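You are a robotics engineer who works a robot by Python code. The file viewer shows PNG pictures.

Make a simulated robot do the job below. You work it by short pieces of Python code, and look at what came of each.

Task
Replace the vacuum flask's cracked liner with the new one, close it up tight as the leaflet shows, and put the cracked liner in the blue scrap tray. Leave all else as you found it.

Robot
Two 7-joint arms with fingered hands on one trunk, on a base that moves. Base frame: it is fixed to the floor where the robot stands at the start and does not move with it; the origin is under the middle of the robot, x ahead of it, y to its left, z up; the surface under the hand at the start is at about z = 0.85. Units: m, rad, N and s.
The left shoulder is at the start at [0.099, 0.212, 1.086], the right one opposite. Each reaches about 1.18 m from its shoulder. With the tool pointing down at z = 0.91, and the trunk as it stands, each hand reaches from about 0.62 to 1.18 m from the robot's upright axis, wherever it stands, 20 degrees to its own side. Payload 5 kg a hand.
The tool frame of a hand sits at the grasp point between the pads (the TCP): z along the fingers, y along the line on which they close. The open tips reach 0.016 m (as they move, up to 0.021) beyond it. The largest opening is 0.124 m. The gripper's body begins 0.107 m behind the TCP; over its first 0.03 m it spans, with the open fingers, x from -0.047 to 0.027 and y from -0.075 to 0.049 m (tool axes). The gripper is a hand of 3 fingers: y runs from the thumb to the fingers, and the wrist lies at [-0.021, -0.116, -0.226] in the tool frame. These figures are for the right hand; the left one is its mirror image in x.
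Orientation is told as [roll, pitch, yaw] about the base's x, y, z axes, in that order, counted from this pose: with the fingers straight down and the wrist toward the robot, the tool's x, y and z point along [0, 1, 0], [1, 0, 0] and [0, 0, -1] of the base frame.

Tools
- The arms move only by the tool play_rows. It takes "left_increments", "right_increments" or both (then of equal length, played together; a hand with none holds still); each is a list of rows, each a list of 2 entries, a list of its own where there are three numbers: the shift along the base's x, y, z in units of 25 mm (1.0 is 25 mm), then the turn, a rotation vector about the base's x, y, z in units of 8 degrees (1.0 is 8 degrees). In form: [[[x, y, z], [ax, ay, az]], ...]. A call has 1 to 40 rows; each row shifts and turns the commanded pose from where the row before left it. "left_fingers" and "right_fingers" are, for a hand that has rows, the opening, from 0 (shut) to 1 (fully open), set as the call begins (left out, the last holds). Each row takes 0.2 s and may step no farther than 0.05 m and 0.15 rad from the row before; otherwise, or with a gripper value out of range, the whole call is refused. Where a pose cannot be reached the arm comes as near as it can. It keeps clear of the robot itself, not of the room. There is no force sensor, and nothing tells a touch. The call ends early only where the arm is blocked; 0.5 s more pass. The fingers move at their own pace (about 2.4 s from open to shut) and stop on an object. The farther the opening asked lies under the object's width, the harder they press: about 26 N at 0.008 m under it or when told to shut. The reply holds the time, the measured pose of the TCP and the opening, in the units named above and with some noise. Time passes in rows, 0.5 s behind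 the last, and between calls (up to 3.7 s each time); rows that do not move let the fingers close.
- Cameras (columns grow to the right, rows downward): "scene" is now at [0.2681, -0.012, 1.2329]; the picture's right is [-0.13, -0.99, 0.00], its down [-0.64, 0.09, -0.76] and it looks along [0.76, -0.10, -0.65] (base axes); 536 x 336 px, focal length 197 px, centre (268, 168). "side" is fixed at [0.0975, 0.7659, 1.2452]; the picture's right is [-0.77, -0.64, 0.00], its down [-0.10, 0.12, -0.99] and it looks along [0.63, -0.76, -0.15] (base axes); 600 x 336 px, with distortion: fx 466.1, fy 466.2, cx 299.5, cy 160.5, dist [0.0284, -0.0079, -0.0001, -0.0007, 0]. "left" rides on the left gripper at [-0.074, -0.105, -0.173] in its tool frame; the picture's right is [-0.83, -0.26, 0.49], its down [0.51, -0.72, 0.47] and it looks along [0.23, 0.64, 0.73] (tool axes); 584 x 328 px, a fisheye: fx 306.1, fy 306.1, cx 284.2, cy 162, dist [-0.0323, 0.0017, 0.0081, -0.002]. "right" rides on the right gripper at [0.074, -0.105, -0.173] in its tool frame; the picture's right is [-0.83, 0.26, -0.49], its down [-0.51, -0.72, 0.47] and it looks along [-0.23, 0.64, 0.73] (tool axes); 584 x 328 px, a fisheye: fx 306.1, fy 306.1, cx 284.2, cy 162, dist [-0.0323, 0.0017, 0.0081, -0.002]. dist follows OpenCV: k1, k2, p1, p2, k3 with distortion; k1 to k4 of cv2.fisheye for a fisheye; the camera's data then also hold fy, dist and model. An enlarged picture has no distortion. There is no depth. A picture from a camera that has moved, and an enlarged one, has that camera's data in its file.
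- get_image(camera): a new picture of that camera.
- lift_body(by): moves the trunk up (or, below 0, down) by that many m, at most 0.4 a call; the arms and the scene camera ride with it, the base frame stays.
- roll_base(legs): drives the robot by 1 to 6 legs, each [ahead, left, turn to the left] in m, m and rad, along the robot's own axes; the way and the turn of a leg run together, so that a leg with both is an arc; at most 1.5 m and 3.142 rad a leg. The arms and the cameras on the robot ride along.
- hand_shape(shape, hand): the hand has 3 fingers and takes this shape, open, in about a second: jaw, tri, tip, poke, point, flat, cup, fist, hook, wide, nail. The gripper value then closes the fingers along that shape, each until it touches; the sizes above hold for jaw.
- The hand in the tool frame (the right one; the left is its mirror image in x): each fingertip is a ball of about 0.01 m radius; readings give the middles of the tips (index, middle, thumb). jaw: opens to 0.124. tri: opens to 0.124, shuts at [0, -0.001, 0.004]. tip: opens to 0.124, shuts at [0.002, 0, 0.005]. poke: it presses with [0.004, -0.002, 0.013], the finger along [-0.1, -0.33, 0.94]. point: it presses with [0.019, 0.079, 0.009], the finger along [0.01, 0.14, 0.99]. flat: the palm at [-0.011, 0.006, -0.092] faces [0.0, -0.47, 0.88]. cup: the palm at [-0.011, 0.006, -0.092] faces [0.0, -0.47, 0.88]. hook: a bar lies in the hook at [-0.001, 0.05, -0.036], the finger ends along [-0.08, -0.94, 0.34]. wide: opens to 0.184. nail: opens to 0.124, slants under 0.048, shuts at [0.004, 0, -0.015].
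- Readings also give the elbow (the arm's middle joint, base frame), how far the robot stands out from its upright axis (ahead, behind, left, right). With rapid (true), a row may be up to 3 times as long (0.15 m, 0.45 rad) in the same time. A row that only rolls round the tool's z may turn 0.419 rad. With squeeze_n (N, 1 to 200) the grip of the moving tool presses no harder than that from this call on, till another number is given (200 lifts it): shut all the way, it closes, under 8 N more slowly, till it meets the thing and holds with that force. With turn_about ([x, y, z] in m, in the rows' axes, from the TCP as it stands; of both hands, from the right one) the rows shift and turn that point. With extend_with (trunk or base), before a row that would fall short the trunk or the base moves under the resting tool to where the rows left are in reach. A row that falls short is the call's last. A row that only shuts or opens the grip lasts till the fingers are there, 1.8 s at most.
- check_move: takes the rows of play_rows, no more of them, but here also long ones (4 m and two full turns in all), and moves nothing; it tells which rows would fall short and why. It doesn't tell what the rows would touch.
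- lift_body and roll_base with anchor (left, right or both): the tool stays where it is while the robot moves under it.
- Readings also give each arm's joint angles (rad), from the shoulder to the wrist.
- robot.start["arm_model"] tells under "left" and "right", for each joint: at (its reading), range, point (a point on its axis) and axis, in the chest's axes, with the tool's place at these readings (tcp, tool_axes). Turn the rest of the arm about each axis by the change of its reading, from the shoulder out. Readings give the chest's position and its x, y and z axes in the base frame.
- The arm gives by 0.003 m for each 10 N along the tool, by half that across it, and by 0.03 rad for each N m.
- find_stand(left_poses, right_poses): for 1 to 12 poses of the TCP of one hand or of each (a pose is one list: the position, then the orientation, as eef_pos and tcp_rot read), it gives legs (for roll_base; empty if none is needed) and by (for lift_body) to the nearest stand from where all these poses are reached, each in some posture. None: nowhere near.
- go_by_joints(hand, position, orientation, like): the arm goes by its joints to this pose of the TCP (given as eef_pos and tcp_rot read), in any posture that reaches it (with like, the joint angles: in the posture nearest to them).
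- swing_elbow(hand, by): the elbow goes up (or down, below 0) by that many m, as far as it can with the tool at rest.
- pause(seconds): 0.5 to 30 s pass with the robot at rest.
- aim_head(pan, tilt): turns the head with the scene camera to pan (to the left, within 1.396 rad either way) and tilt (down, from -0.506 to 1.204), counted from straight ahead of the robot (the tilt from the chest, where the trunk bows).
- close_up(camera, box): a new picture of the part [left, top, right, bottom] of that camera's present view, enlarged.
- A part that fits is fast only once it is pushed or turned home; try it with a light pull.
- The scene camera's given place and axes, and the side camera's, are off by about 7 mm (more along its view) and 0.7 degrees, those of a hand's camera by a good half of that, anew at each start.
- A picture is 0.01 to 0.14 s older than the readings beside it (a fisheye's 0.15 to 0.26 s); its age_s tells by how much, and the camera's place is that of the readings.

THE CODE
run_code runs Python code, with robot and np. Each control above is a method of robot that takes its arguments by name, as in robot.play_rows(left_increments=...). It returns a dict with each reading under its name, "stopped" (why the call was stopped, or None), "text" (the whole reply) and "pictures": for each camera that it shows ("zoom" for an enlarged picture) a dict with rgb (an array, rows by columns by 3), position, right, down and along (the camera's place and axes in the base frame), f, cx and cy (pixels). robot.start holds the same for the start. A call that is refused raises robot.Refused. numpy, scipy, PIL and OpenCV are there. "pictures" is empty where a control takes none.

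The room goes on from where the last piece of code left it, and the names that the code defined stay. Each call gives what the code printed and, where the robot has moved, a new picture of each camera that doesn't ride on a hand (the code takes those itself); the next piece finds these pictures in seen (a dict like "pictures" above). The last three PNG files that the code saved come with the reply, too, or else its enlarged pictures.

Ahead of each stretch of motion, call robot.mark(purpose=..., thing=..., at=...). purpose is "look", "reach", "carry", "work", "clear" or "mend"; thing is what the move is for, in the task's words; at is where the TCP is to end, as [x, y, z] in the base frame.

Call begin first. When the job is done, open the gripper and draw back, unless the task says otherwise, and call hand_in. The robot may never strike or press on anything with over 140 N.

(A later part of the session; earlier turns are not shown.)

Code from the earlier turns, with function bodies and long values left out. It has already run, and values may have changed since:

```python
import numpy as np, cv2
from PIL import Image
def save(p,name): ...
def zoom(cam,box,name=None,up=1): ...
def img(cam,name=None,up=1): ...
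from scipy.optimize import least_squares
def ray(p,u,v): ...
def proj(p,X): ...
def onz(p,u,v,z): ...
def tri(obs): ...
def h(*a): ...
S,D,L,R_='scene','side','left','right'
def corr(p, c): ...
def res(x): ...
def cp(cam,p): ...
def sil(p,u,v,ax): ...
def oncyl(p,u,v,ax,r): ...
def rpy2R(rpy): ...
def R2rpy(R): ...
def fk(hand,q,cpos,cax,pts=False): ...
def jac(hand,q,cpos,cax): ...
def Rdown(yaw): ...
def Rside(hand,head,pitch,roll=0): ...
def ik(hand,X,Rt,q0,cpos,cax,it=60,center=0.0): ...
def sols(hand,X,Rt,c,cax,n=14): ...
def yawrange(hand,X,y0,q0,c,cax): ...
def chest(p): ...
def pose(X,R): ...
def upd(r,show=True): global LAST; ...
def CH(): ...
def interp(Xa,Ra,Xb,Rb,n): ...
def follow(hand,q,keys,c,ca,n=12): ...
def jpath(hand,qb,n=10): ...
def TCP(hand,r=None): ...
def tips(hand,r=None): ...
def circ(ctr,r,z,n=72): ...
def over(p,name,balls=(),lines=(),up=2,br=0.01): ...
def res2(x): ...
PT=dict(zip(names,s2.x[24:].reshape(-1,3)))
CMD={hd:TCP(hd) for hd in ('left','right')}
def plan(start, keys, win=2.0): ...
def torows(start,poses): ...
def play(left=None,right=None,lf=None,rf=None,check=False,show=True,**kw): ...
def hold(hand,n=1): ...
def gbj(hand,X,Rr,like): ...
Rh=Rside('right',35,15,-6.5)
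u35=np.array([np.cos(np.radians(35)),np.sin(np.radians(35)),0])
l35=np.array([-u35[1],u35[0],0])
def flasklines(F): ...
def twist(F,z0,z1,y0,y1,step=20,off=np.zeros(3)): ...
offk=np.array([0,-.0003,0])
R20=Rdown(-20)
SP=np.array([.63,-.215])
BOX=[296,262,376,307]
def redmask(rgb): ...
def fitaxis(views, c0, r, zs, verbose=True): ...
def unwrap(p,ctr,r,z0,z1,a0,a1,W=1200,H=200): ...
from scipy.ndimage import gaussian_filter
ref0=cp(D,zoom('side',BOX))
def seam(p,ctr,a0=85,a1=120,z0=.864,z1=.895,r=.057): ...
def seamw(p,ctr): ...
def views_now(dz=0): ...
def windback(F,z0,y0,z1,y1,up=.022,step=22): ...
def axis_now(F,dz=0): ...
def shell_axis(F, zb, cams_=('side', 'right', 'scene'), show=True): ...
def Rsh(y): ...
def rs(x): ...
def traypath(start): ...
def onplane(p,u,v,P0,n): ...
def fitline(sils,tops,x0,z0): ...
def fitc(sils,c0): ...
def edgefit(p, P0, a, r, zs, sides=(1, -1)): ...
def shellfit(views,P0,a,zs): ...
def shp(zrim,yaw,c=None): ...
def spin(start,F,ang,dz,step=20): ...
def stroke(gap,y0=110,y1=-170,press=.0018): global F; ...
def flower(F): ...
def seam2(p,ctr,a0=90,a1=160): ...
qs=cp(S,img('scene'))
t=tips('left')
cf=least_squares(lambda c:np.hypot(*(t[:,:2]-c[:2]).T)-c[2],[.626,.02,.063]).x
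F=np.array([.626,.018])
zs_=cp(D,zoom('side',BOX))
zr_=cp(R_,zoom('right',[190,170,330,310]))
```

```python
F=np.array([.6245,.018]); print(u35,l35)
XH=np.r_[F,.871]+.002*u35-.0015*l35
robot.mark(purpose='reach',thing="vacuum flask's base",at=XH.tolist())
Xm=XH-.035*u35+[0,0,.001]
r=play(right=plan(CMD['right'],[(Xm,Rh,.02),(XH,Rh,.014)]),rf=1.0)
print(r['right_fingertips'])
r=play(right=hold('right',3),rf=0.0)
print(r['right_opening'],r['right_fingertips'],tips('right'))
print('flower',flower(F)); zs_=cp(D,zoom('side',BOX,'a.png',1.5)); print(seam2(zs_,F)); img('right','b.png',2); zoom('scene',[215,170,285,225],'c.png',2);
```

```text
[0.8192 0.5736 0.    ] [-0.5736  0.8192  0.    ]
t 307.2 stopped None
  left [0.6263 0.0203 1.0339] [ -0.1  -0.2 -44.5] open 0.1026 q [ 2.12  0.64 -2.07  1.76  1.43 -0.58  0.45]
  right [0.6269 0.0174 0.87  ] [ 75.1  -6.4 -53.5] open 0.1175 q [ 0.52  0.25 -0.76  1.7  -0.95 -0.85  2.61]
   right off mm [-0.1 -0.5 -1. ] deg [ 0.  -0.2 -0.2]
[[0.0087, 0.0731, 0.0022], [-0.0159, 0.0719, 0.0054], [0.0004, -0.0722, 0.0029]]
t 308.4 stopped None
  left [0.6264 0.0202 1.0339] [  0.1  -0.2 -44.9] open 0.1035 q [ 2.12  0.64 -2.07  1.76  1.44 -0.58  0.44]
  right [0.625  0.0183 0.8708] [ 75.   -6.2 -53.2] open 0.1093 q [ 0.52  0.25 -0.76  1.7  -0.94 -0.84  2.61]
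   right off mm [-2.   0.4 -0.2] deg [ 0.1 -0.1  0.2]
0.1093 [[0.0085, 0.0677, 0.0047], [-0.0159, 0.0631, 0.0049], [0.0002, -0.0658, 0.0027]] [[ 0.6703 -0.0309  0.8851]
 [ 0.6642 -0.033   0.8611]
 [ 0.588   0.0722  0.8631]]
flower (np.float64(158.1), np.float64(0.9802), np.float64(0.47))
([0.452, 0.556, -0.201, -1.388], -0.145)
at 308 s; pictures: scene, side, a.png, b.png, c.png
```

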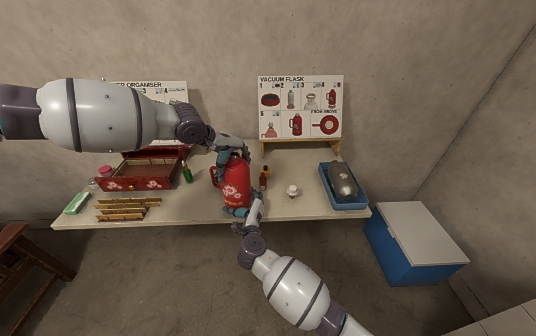

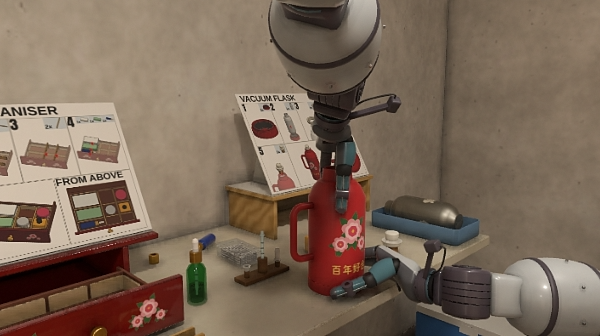

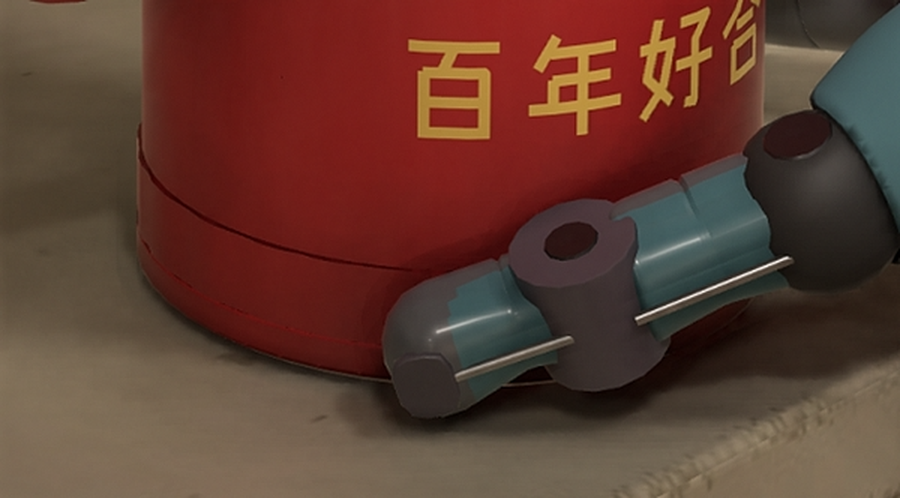

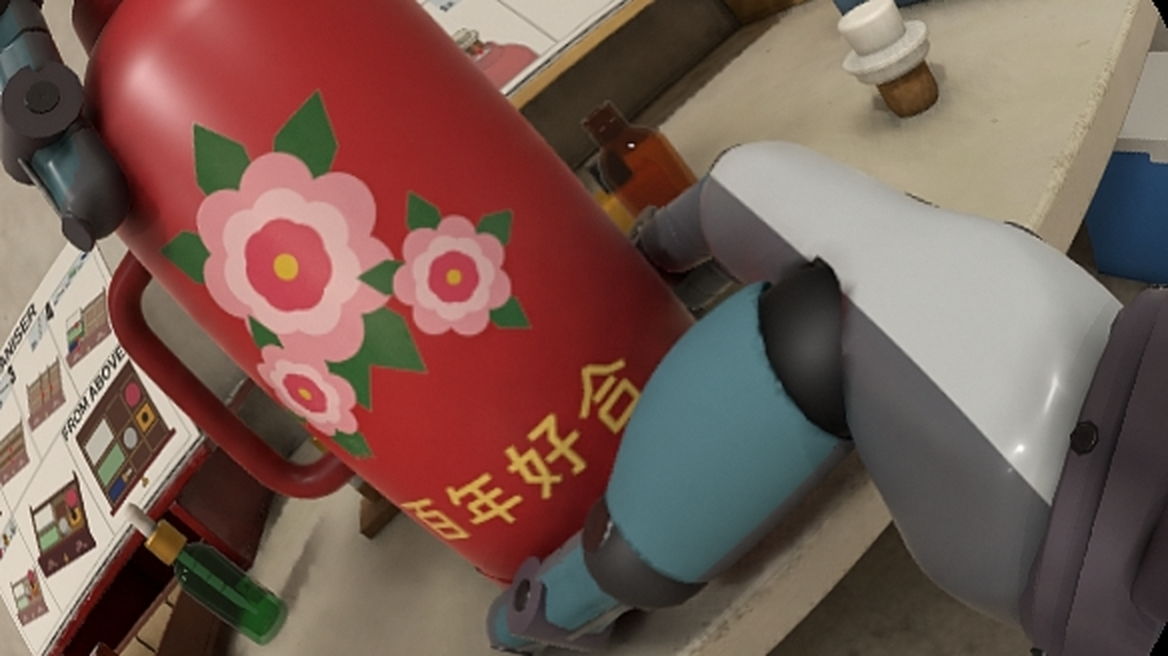

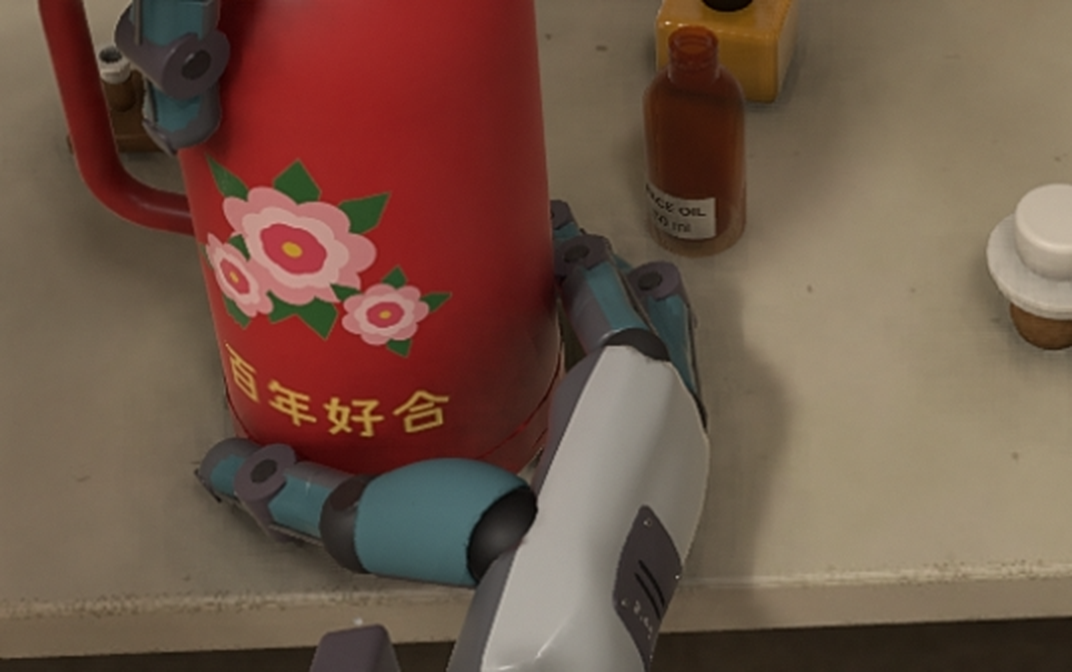

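```python
zA=cp(D,zoom('side',[300,270,350,300])); fA=flower(F); sA=cp(S,zoom('scene',[215,170,285,225]))
Xc=CMD['left'][0]
robot.mark(purpose='work',thing="vacuum flask's shell",at=Xc.tolist())
r=play(left=[(Xc,Rdown(-45-a)) for a in (2,6,10,14,16)]+[(Xc,Rdown(-61))])
print(r['left_opening'],r['left_fingertips'],r['right_opening'],r['right_fingertips'])
zB=cp(D,zoom('side',[300,270,350,300])); print(fA,flower(F))
Image.fromarray(np.vstack([zA['rgb'],zB['rgb']])).resize((zA['rgb'].shape[1]*2,zA['rgb'].shape[0]*4),Image.LANCZOS).save('a.png')
img('right','b.png',2);zoom('scene',[215,170,285,225],'c.png',2);
```

```text
t 310.2 stopped None
  left [0.6296 0.0209 1.0327] [  0.   -0.1 -58. ] open 0.1034 q [ 2.05  0.65 -1.99  1.68  1.73 -0.61 -0.06]
  right [0.6245 0.0158 0.8728] [ 75.6  -6.5 -55.7] open 0.1097 q [ 0.51  0.22 -0.76  1.69 -0.99 -0.88  2.63]
   left off mm [ 3.3 -0.4  7.2] deg [-0. -0.  3.]
0.1034 [[-0.0093, 0.0645, 0.0049], [0.0143, 0.0623, 0.0053], [-0.0036, -0.0604, 0.0044]] 0.1097 [[0.0069, 0.0672, 0.0053], [-0.0162, 0.0642, 0.0049], [0.0005, -0.0648, 0.0036]]
(np.float64(158.1), np.float64(0.9802), np.float64(0.47)) (np.float64(149.0), np.float64(0.9804), np.float64(0.5))
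at 310 s; pictures: scene, side, a.png, b.png, c.png
```

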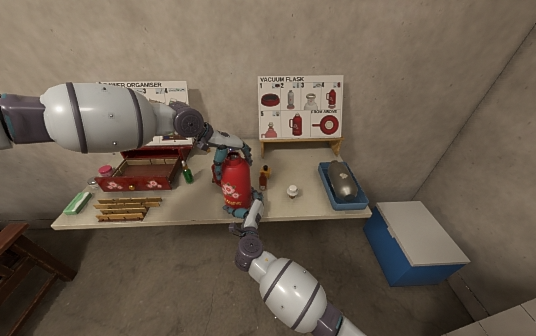

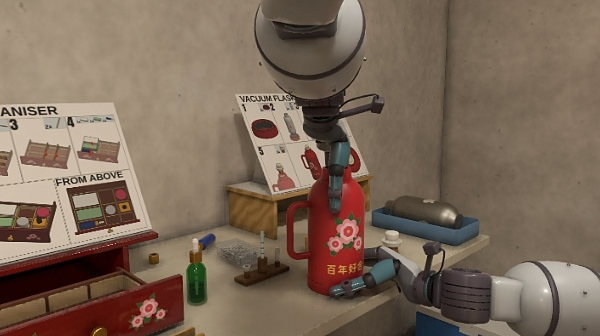

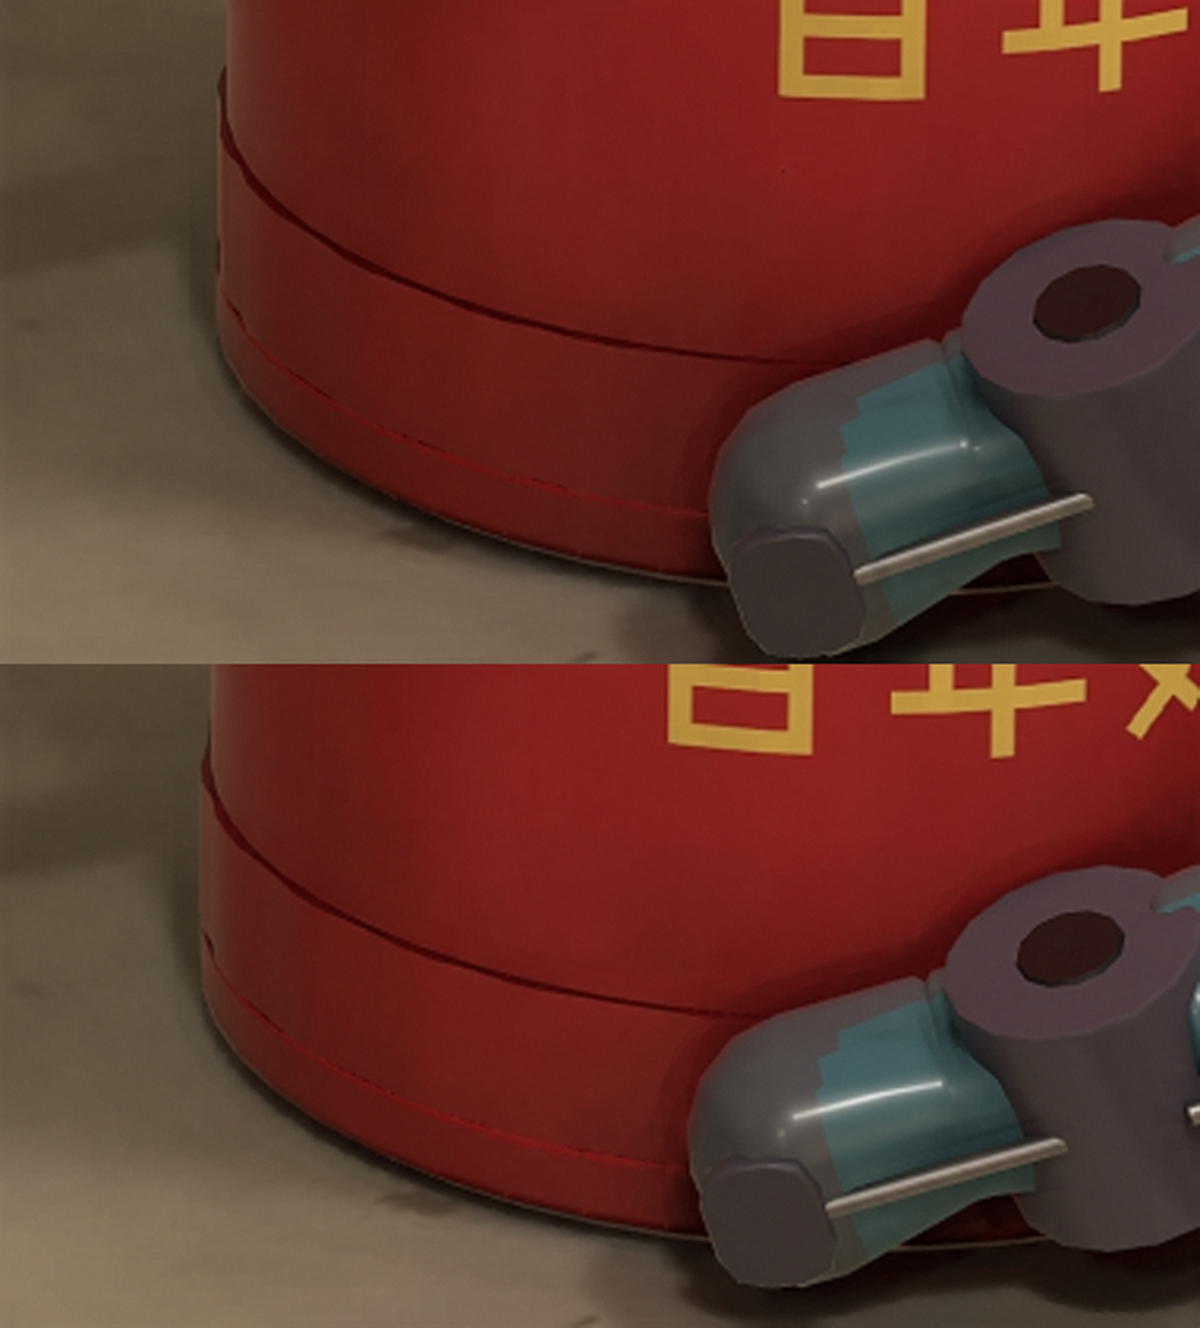

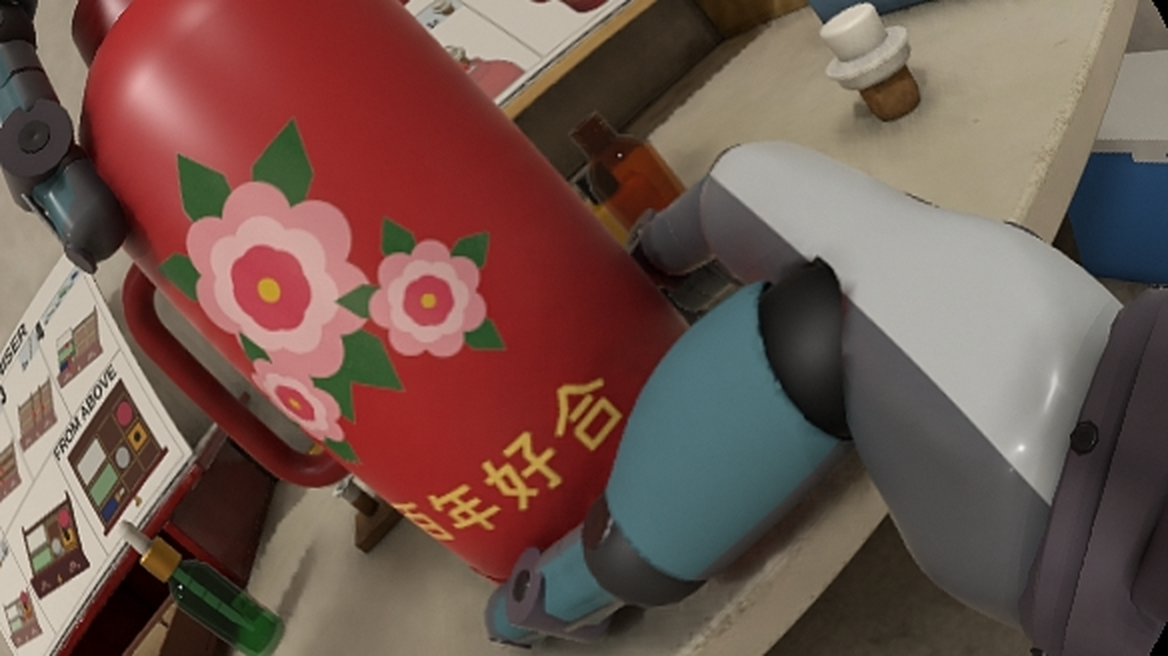

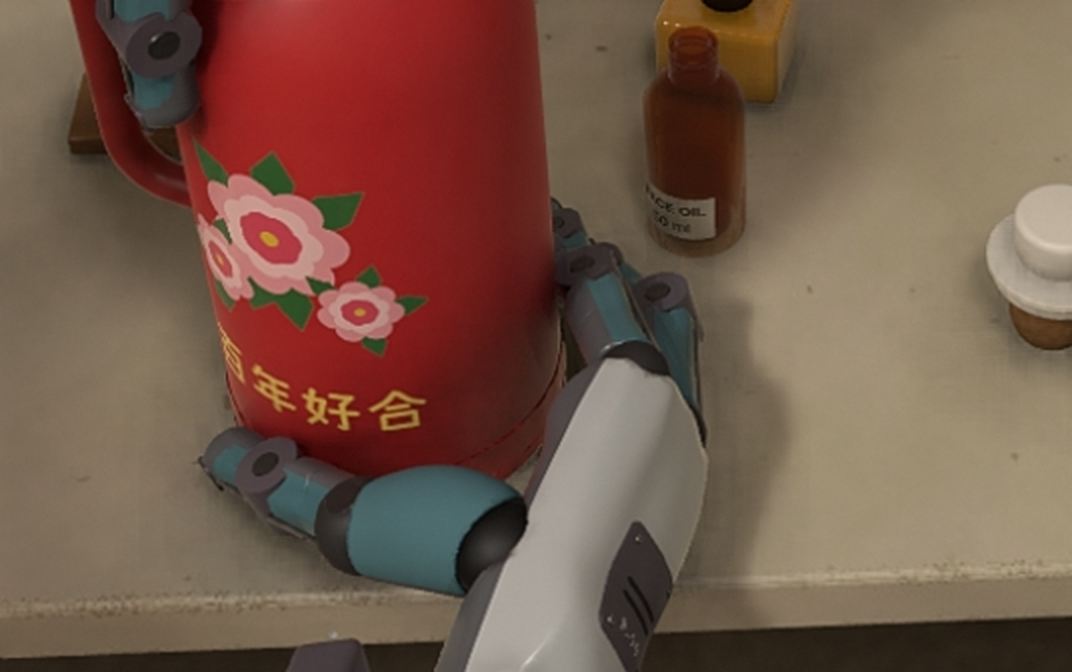

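```python
def enh(z):
    g=z['rgb'][...,0].astype(float); g=(g-gaussian_filter(g,6))*10+128; return np.clip(g,0,255).astype(np.uint8)
A=enh(zA)[150:310,90:420];B=enh(zB)[150:310,90:420]
Image.fromarray(np.vstack([A,B])).resize((330*4,320*4),Image.BICUBIC).save('a.png')
ref=ref0
print(seam2(cp(D,ref0),PT.get('F',F) if isinstance(PT,dict) and 'F' in PT else F))
```

```text
([0.23, 1.068, 0.42, 1.342], 0.765)
at 310 s; pictures: a.png
```

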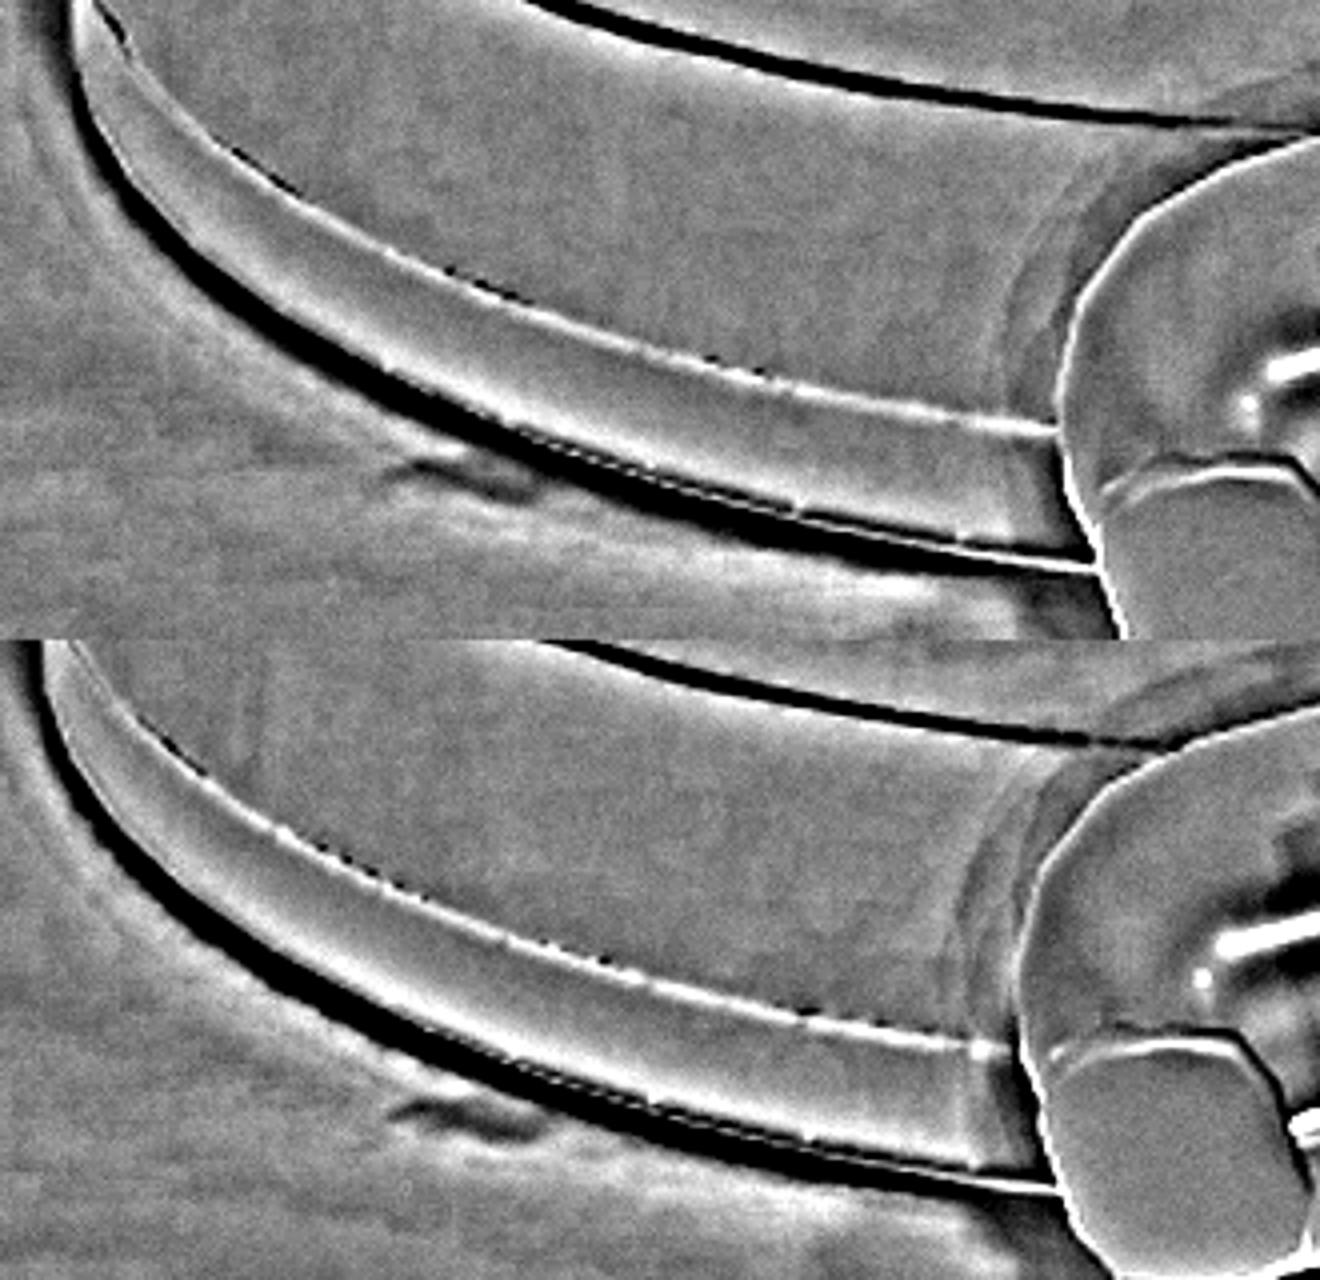

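```python
qs=cp(S,zoom('scene',[277,176,307,206],'a.png',2)); qd=cp(D,zoom('side',[372,220,412,260],'b.png',2)); qr=cp(R_,zoom('right',[398,0,468,70],'c.png',2))
print(qs['rgb'].shape,qd['rgb'].shape,qr['rgb'].shape,SP)
ln=lambda c:[circ(c,.016,.9065),circ(c,.025,.8875),circ(c,.015,.856)]
c=np.array([.629,-.215])
over(qs,'a.png',lines=ln(c));over(qd,'b.png',lines=ln(c));over(qr,'c.png',lines=ln(c))
```

```text
(336, 536, 3) (332, 600, 3) (584, 584, 3) [ 0.63  -0.215]
at 310 s; pictures: a.png, b.png, c.png
```

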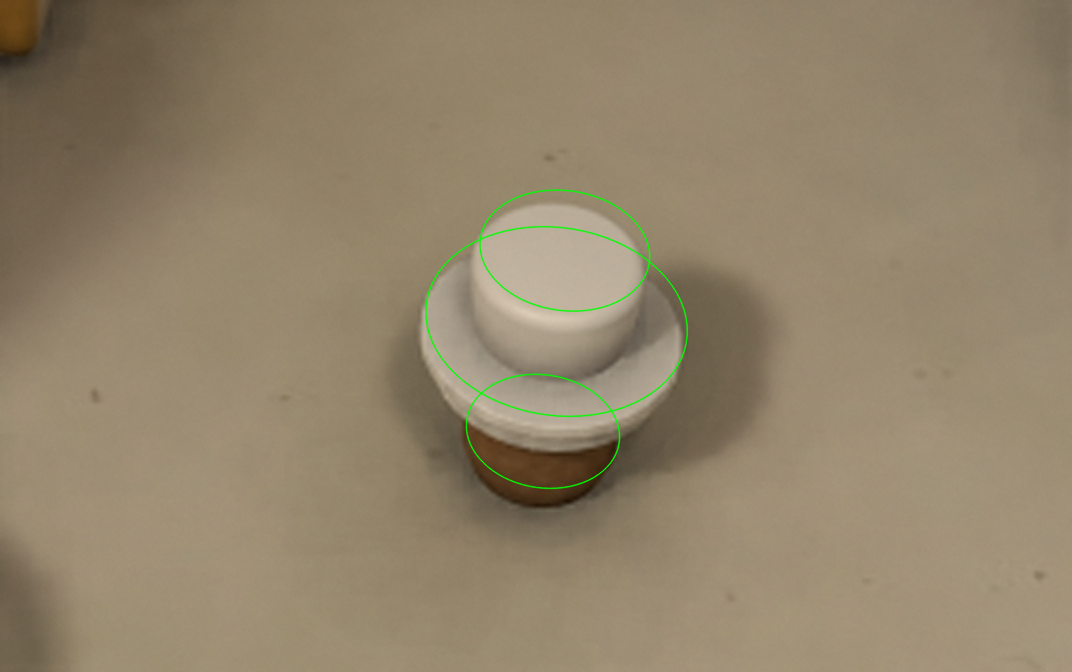

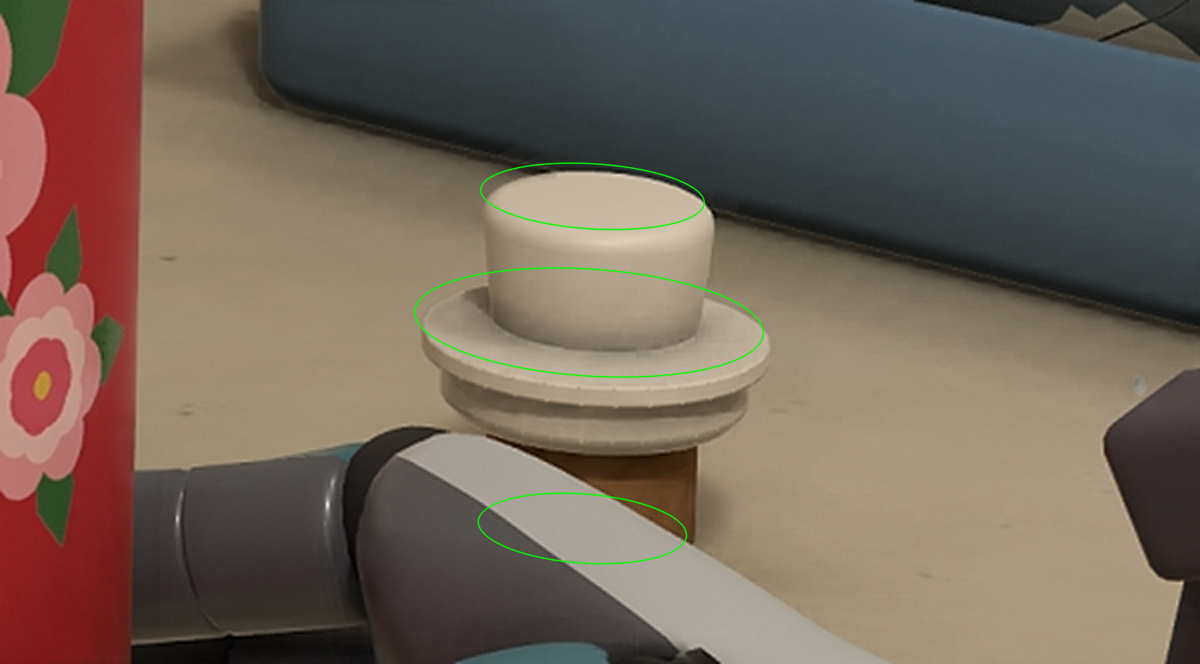

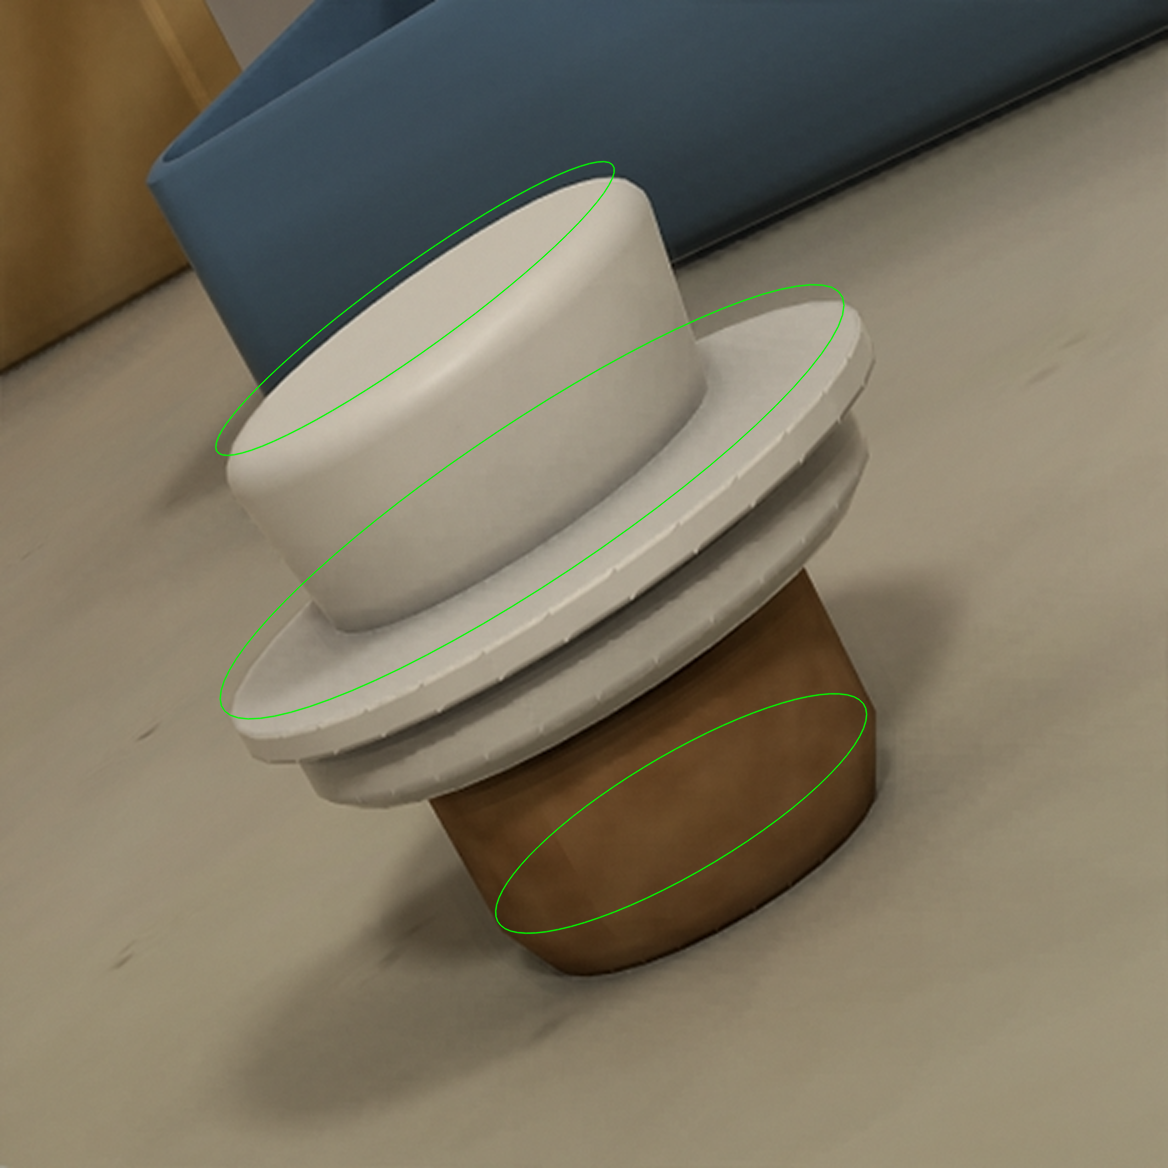

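```python
print(offk)
SP=np.array([.628,-.2145]); R57=Rdown(-57)
XK=np.r_[SP,.9035]-R20@offk
p1=[(np.array([.628,.020,1.031]),Rdown(-58)),(np.array([.6275,.0195,1.034]),R57)]
up=np.array([.6275,.0195,1.135])
pa=plan(p1[-1],[(up,R57,.032),(np.array([.625,-.10,1.15]),Rdown(-38),.042),(XK+[0,0,.14],R20,.042),(XK+[0,0,.035],R20,.035)],win=2)
for X,Rr in pa: print(X.round(3))
play(left=p1+pa,check=True)
```

```text
[ 0.     -0.0003  0.    ]
[0.628 0.02  1.042]
[0.628 0.02  1.066]
[0.628 0.02  1.097]
[0.627 0.013 1.124]
[ 0.627 -0.013  1.139]
[ 0.626 -0.053  1.144]
[ 0.625 -0.092  1.143]
[ 0.626 -0.125  1.126]
[ 0.627 -0.155  1.099]
[ 0.627 -0.185  1.071]
[ 0.628 -0.207  1.042]
[ 0.628 -0.215  1.009]
[ 0.628 -0.215  0.974]
[ 0.628 -0.215  0.948]
[ 0.628 -0.215  0.938]
17 rows: every row is in reach
left fingertips at the last pose, as now bent (base frame): [[0.685, -0.246, 0.935], [0.692, -0.223, 0.935], [0.57, -0.198, 0.936]]
at 310 s; pictures: scene, side
```

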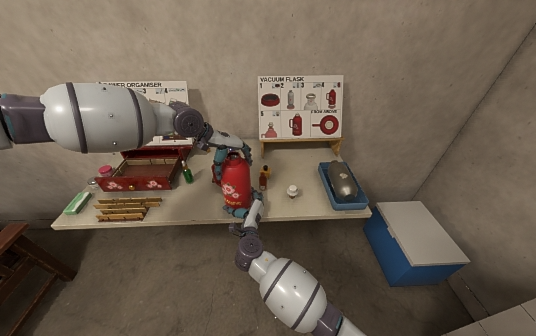

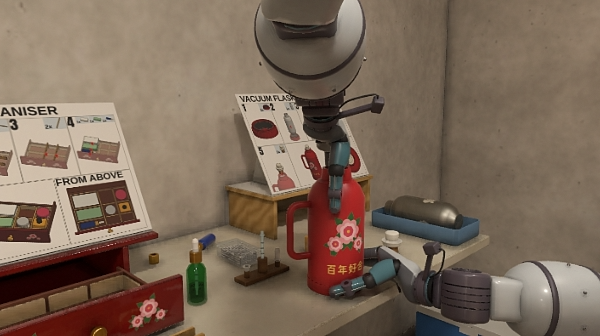

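```python
robot.mark(purpose='clear',thing="vacuum flask's shell",at=[.6275,.0195,1.13])
r=play(left=p1+plan(p1[-1],[(np.array([.6275,.0195,1.13]),R57,.034)],win=1.5),lf=1.0)
if not r['stopped']:
    robot.mark(purpose='reach',thing='stopper',at=XK.tolist())
    r=play(left=plan(CMD['left'],[(np.array([.626,-.09,1.14]),Rdown(-38),.042),(XK+[0,0,.14],R20,.042),(XK+[0,0,.03],R20,.035)],win=2),lf=.45)
    print(r['left_fingertips'])
    ql=cp(L,img('left')); over(ql,'a.png',lines=ln(SP),balls=list(tips('left')))
    qd=cp(D,zoom('side',[362,200,422,260])); over(qd,'b.png',lines=ln(SP),balls=list(tips('left')))
    zoom('side',[290,150,390,310],'c.png',2)
```

```text
t 312.1 stopped None
  left [0.6277 0.0204 1.1317] [  0.    0.1 -56.9] open 0.1165 q [ 2.19  0.67 -1.94  1.7   1.81 -0.73 -0.04]
  right [0.6264 0.0195 0.8704] [ 75.3  -6.  -53.3] open 0.1097 q [ 0.52  0.25 -0.76  1.71 -0.94 -0.85  2.61]
   left off mm [0.2 0.9 1.7] deg [0.1 0.1 0.1]
t 315.1 stopped None
  left [ 0.6292 -0.2131  0.9336] [ -0.3  -0.1 -19.7] open 0.0549 q [ 1.95  0.13 -2.05  1.52  0.96 -0.86  1.42]
  right [0.6261 0.0195 0.8701] [ 75.2  -5.9 -53.2] open 0.1086 q [ 0.52  0.25 -0.76  1.7  -0.94 -0.84  2.61]
   left off mm [0.9 1.5 0.1] deg [-0.3 -0.   0.3]
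[[-0.0116, 0.0372, 0.0045], [0.0124, 0.0365, 0.0051], [-0.0001, -0.0396, 0.0033]]
at 315 s; pictures: scene, side, a.png, b.png, c.png
```

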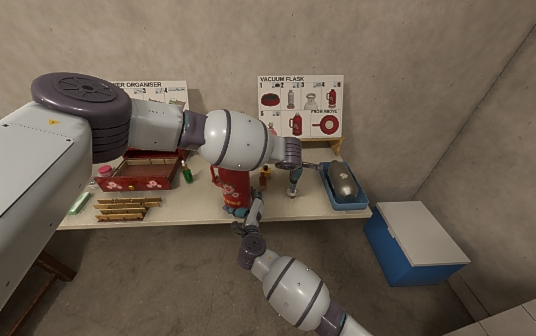

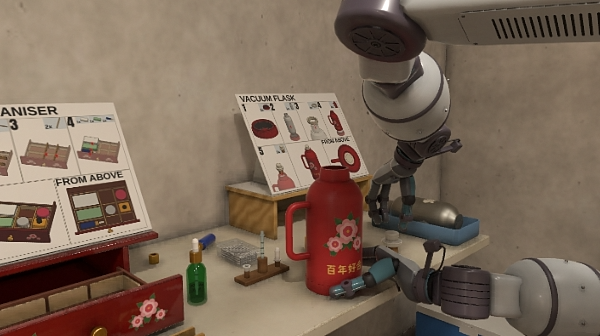

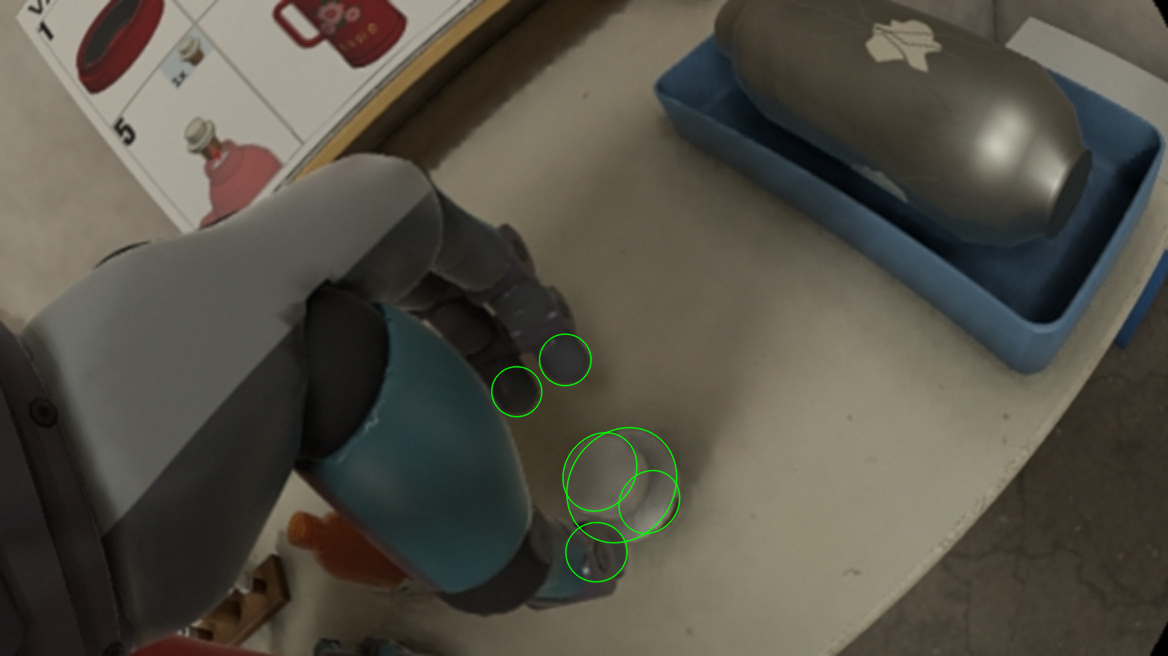

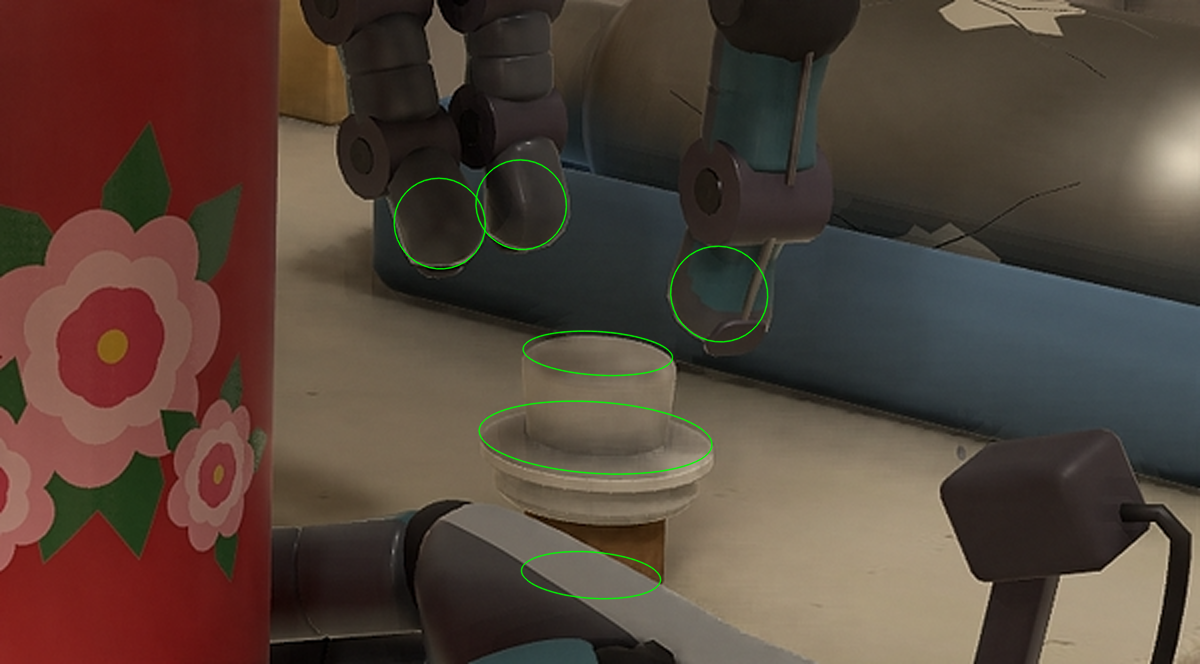

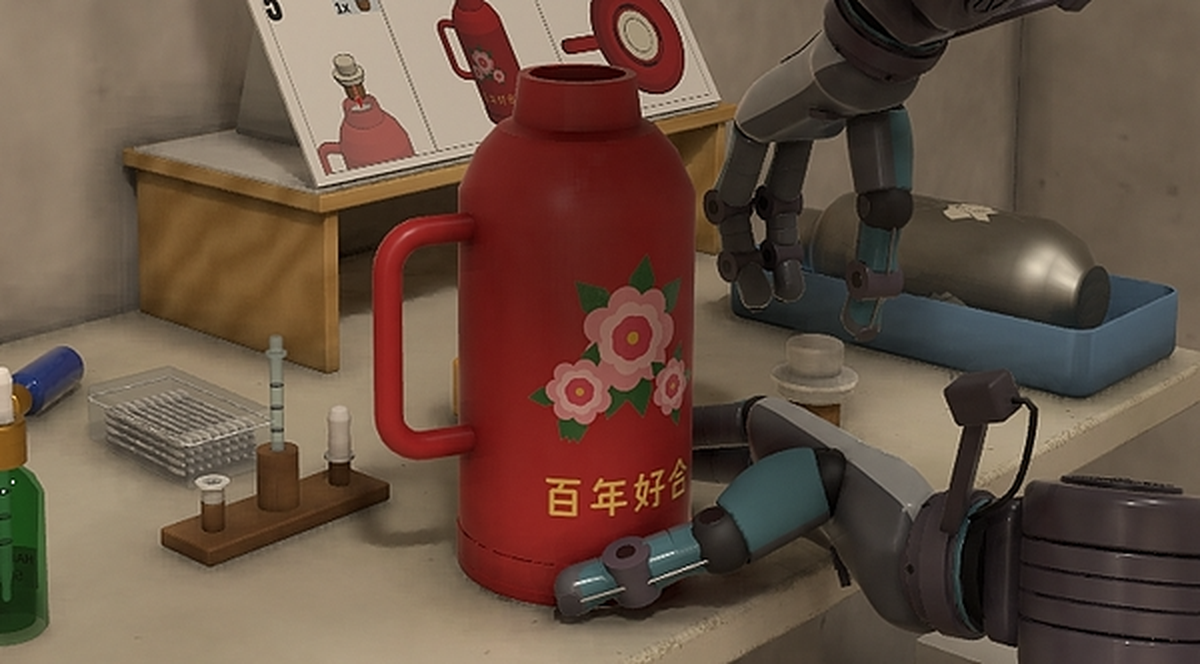

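```python
XK=np.array([.6275,-.2152,.904])
r=play(left=plan(CMD['left'],[(XK,R20,.016)],win=1.5),show=False)
r=play(left=hold('left',4),lf=0.0)
print(r['left_opening'],r['left_fingertips'],tips('left'))
F=np.array([.626,.0195])
lm=lambda c:[circ(c,.023,1.095),circ(c,.030,1.093),circ(c,.030,1.072)]
qd=cp(D,zoom('side',[310,155,360,190])); over(qd,'a.png',lines=lm(F))
qr=cp(R_,img('right')); over(qr,'b.png',lines=lm(F)+[circ(F,.056,.99),circ(F,.056,.93)])
zoom('side',[362,200,422,260],'c.png',2);
```

```text
t 318.4 stopped None
  left [ 0.6278 -0.2155  0.9046] [ -0.1  -0.1 -19.8] open 0.0225 q [ 1.88  0.13 -2.01  1.49  0.9  -0.88  1.4 ]
  right [0.6262 0.0196 0.8702] [ 75.3  -5.9 -53.2] open 0.1086 q [ 0.52  0.25 -0.76  1.7  -0.94 -0.85  2.61]
   left off mm [ 0.3 -0.3  0.6] deg [-0.1 -0.1  0.2]
0.0225 [[-0.0116, 0.0187, 0.0048], [0.0125, 0.0204, 0.0049], [-0.001, -0.0239, 0.0041]] [[ 0.6415 -0.2328  0.8999]
 [ 0.6512 -0.2107  0.8997]
 [ 0.605  -0.2083  0.9005]]
at 318 s; pictures: scene, side, a.png, b.png, c.png
```

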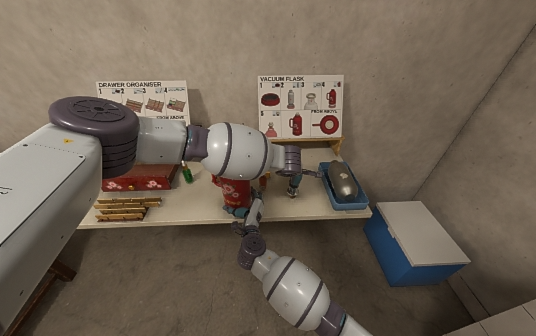

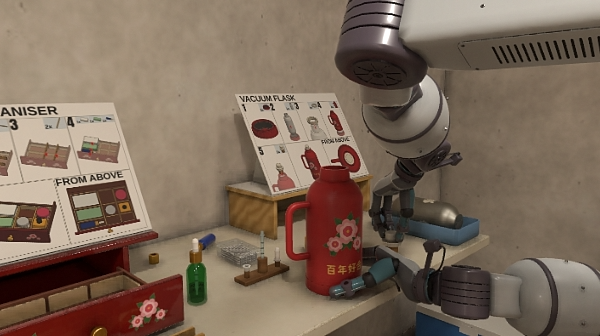

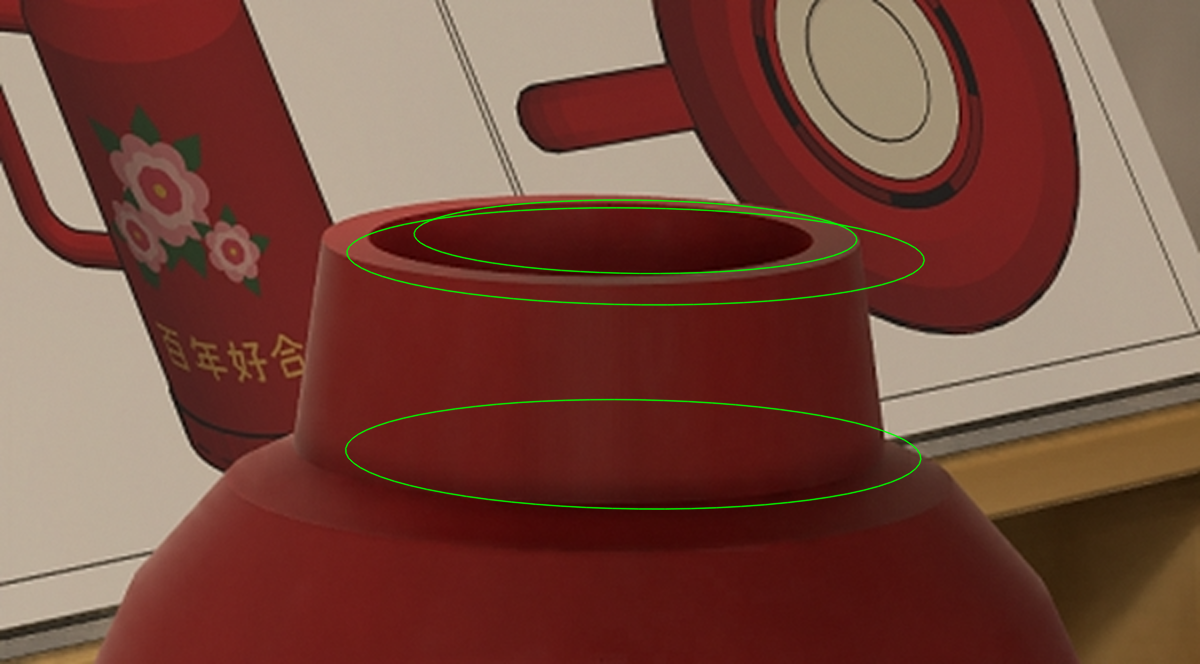

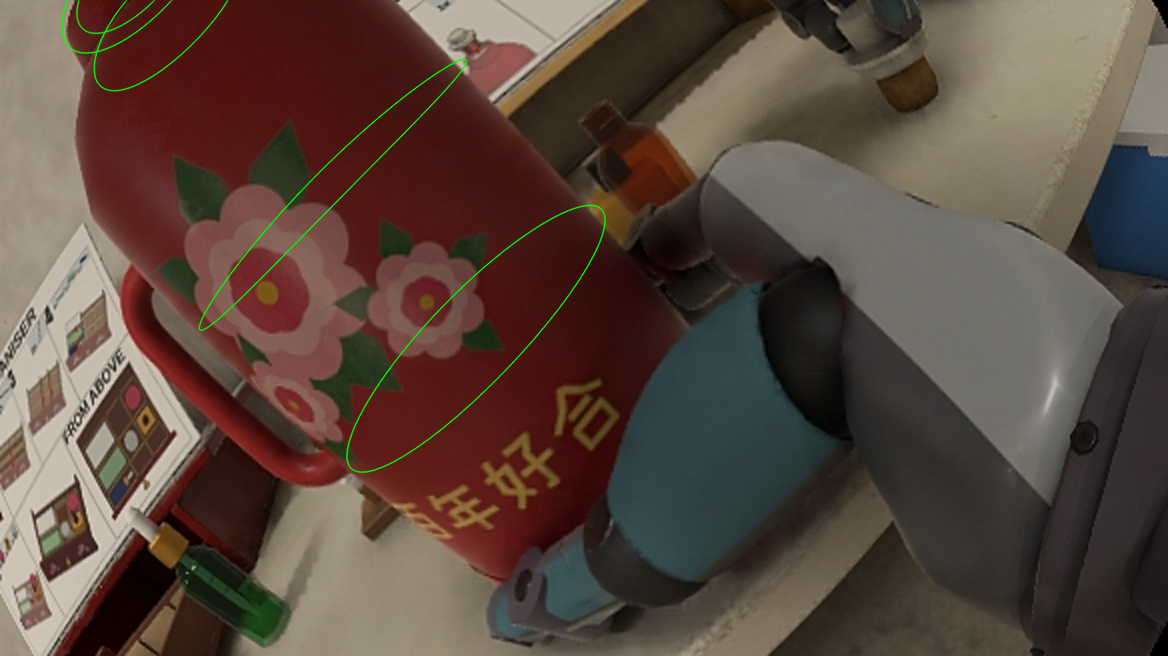

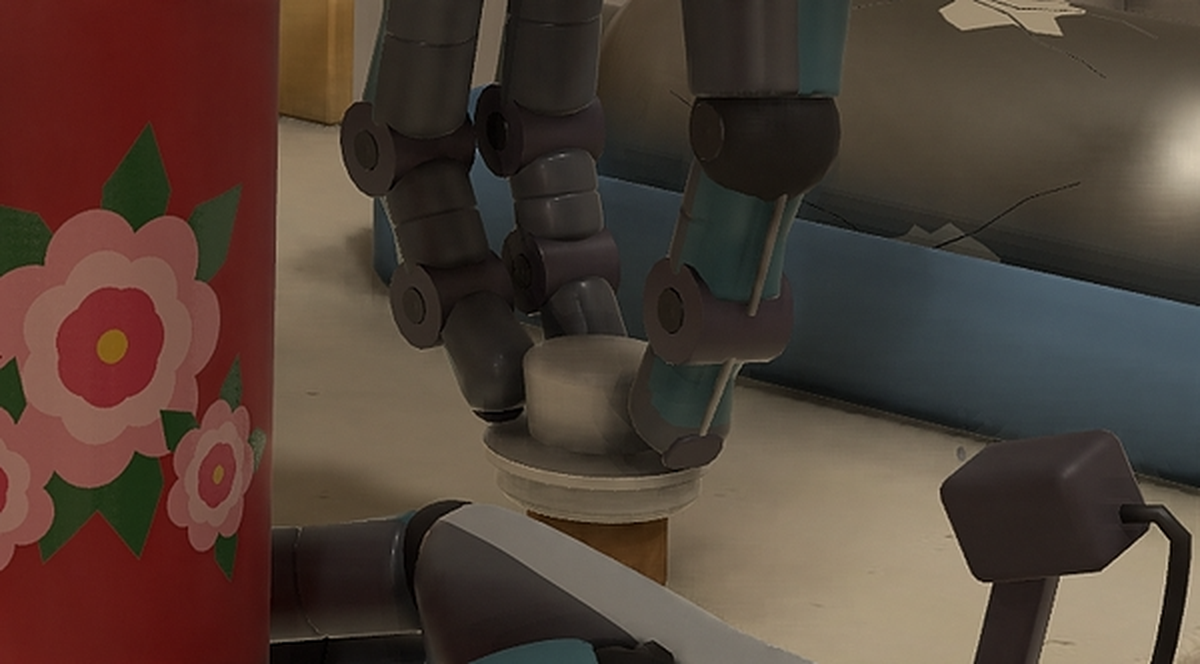

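```python
qD=cp(D,zoom('side',[270,170,410,250])); qD2=cp(D,zoom('side',[270,235,410,313])); qr=cp(R_,img('right'))
Fa=fitaxis([(qD,(-1,),np.linspace(1.0,1.015,6)),(qr,(1,),np.linspace(1.0,1.02,6))],F,.056,None)
Fb=fitaxis([(qD2,(1,),np.linspace(.88,.895,6)),(qr,(1,),np.linspace(.885,.905,6))],F,.056,None)
m=onz(qd,*h(591,238),1.095); print('mouth side',m)
c=np.array([.629,.023])
over(qD,'a.png',lines=lm(c)+[circ(c,.056,1.02),circ(c,.056,.99)])
over(qD2,'b.png',lines=[circ(c,.057,.8715),circ(c,.056,.93)])
over(qr,'c.png',lines=lm(c)+[circ(c,.056,1.02),circ(c,.056,.99),circ(c,.056,.93),circ(c,.056,.9)])
```

```text
axis [0.6302 0.0202] edge residuals mm [np.float64(-0.0), np.float64(-0.1)]
axis [0.6309 0.0198] edge residuals mm [np.float64(0.1), np.float64(0.1)]
mouth side [0.6287 0.0235 1.095 ]
at 318 s; pictures: a.png, b.png, c.png
```

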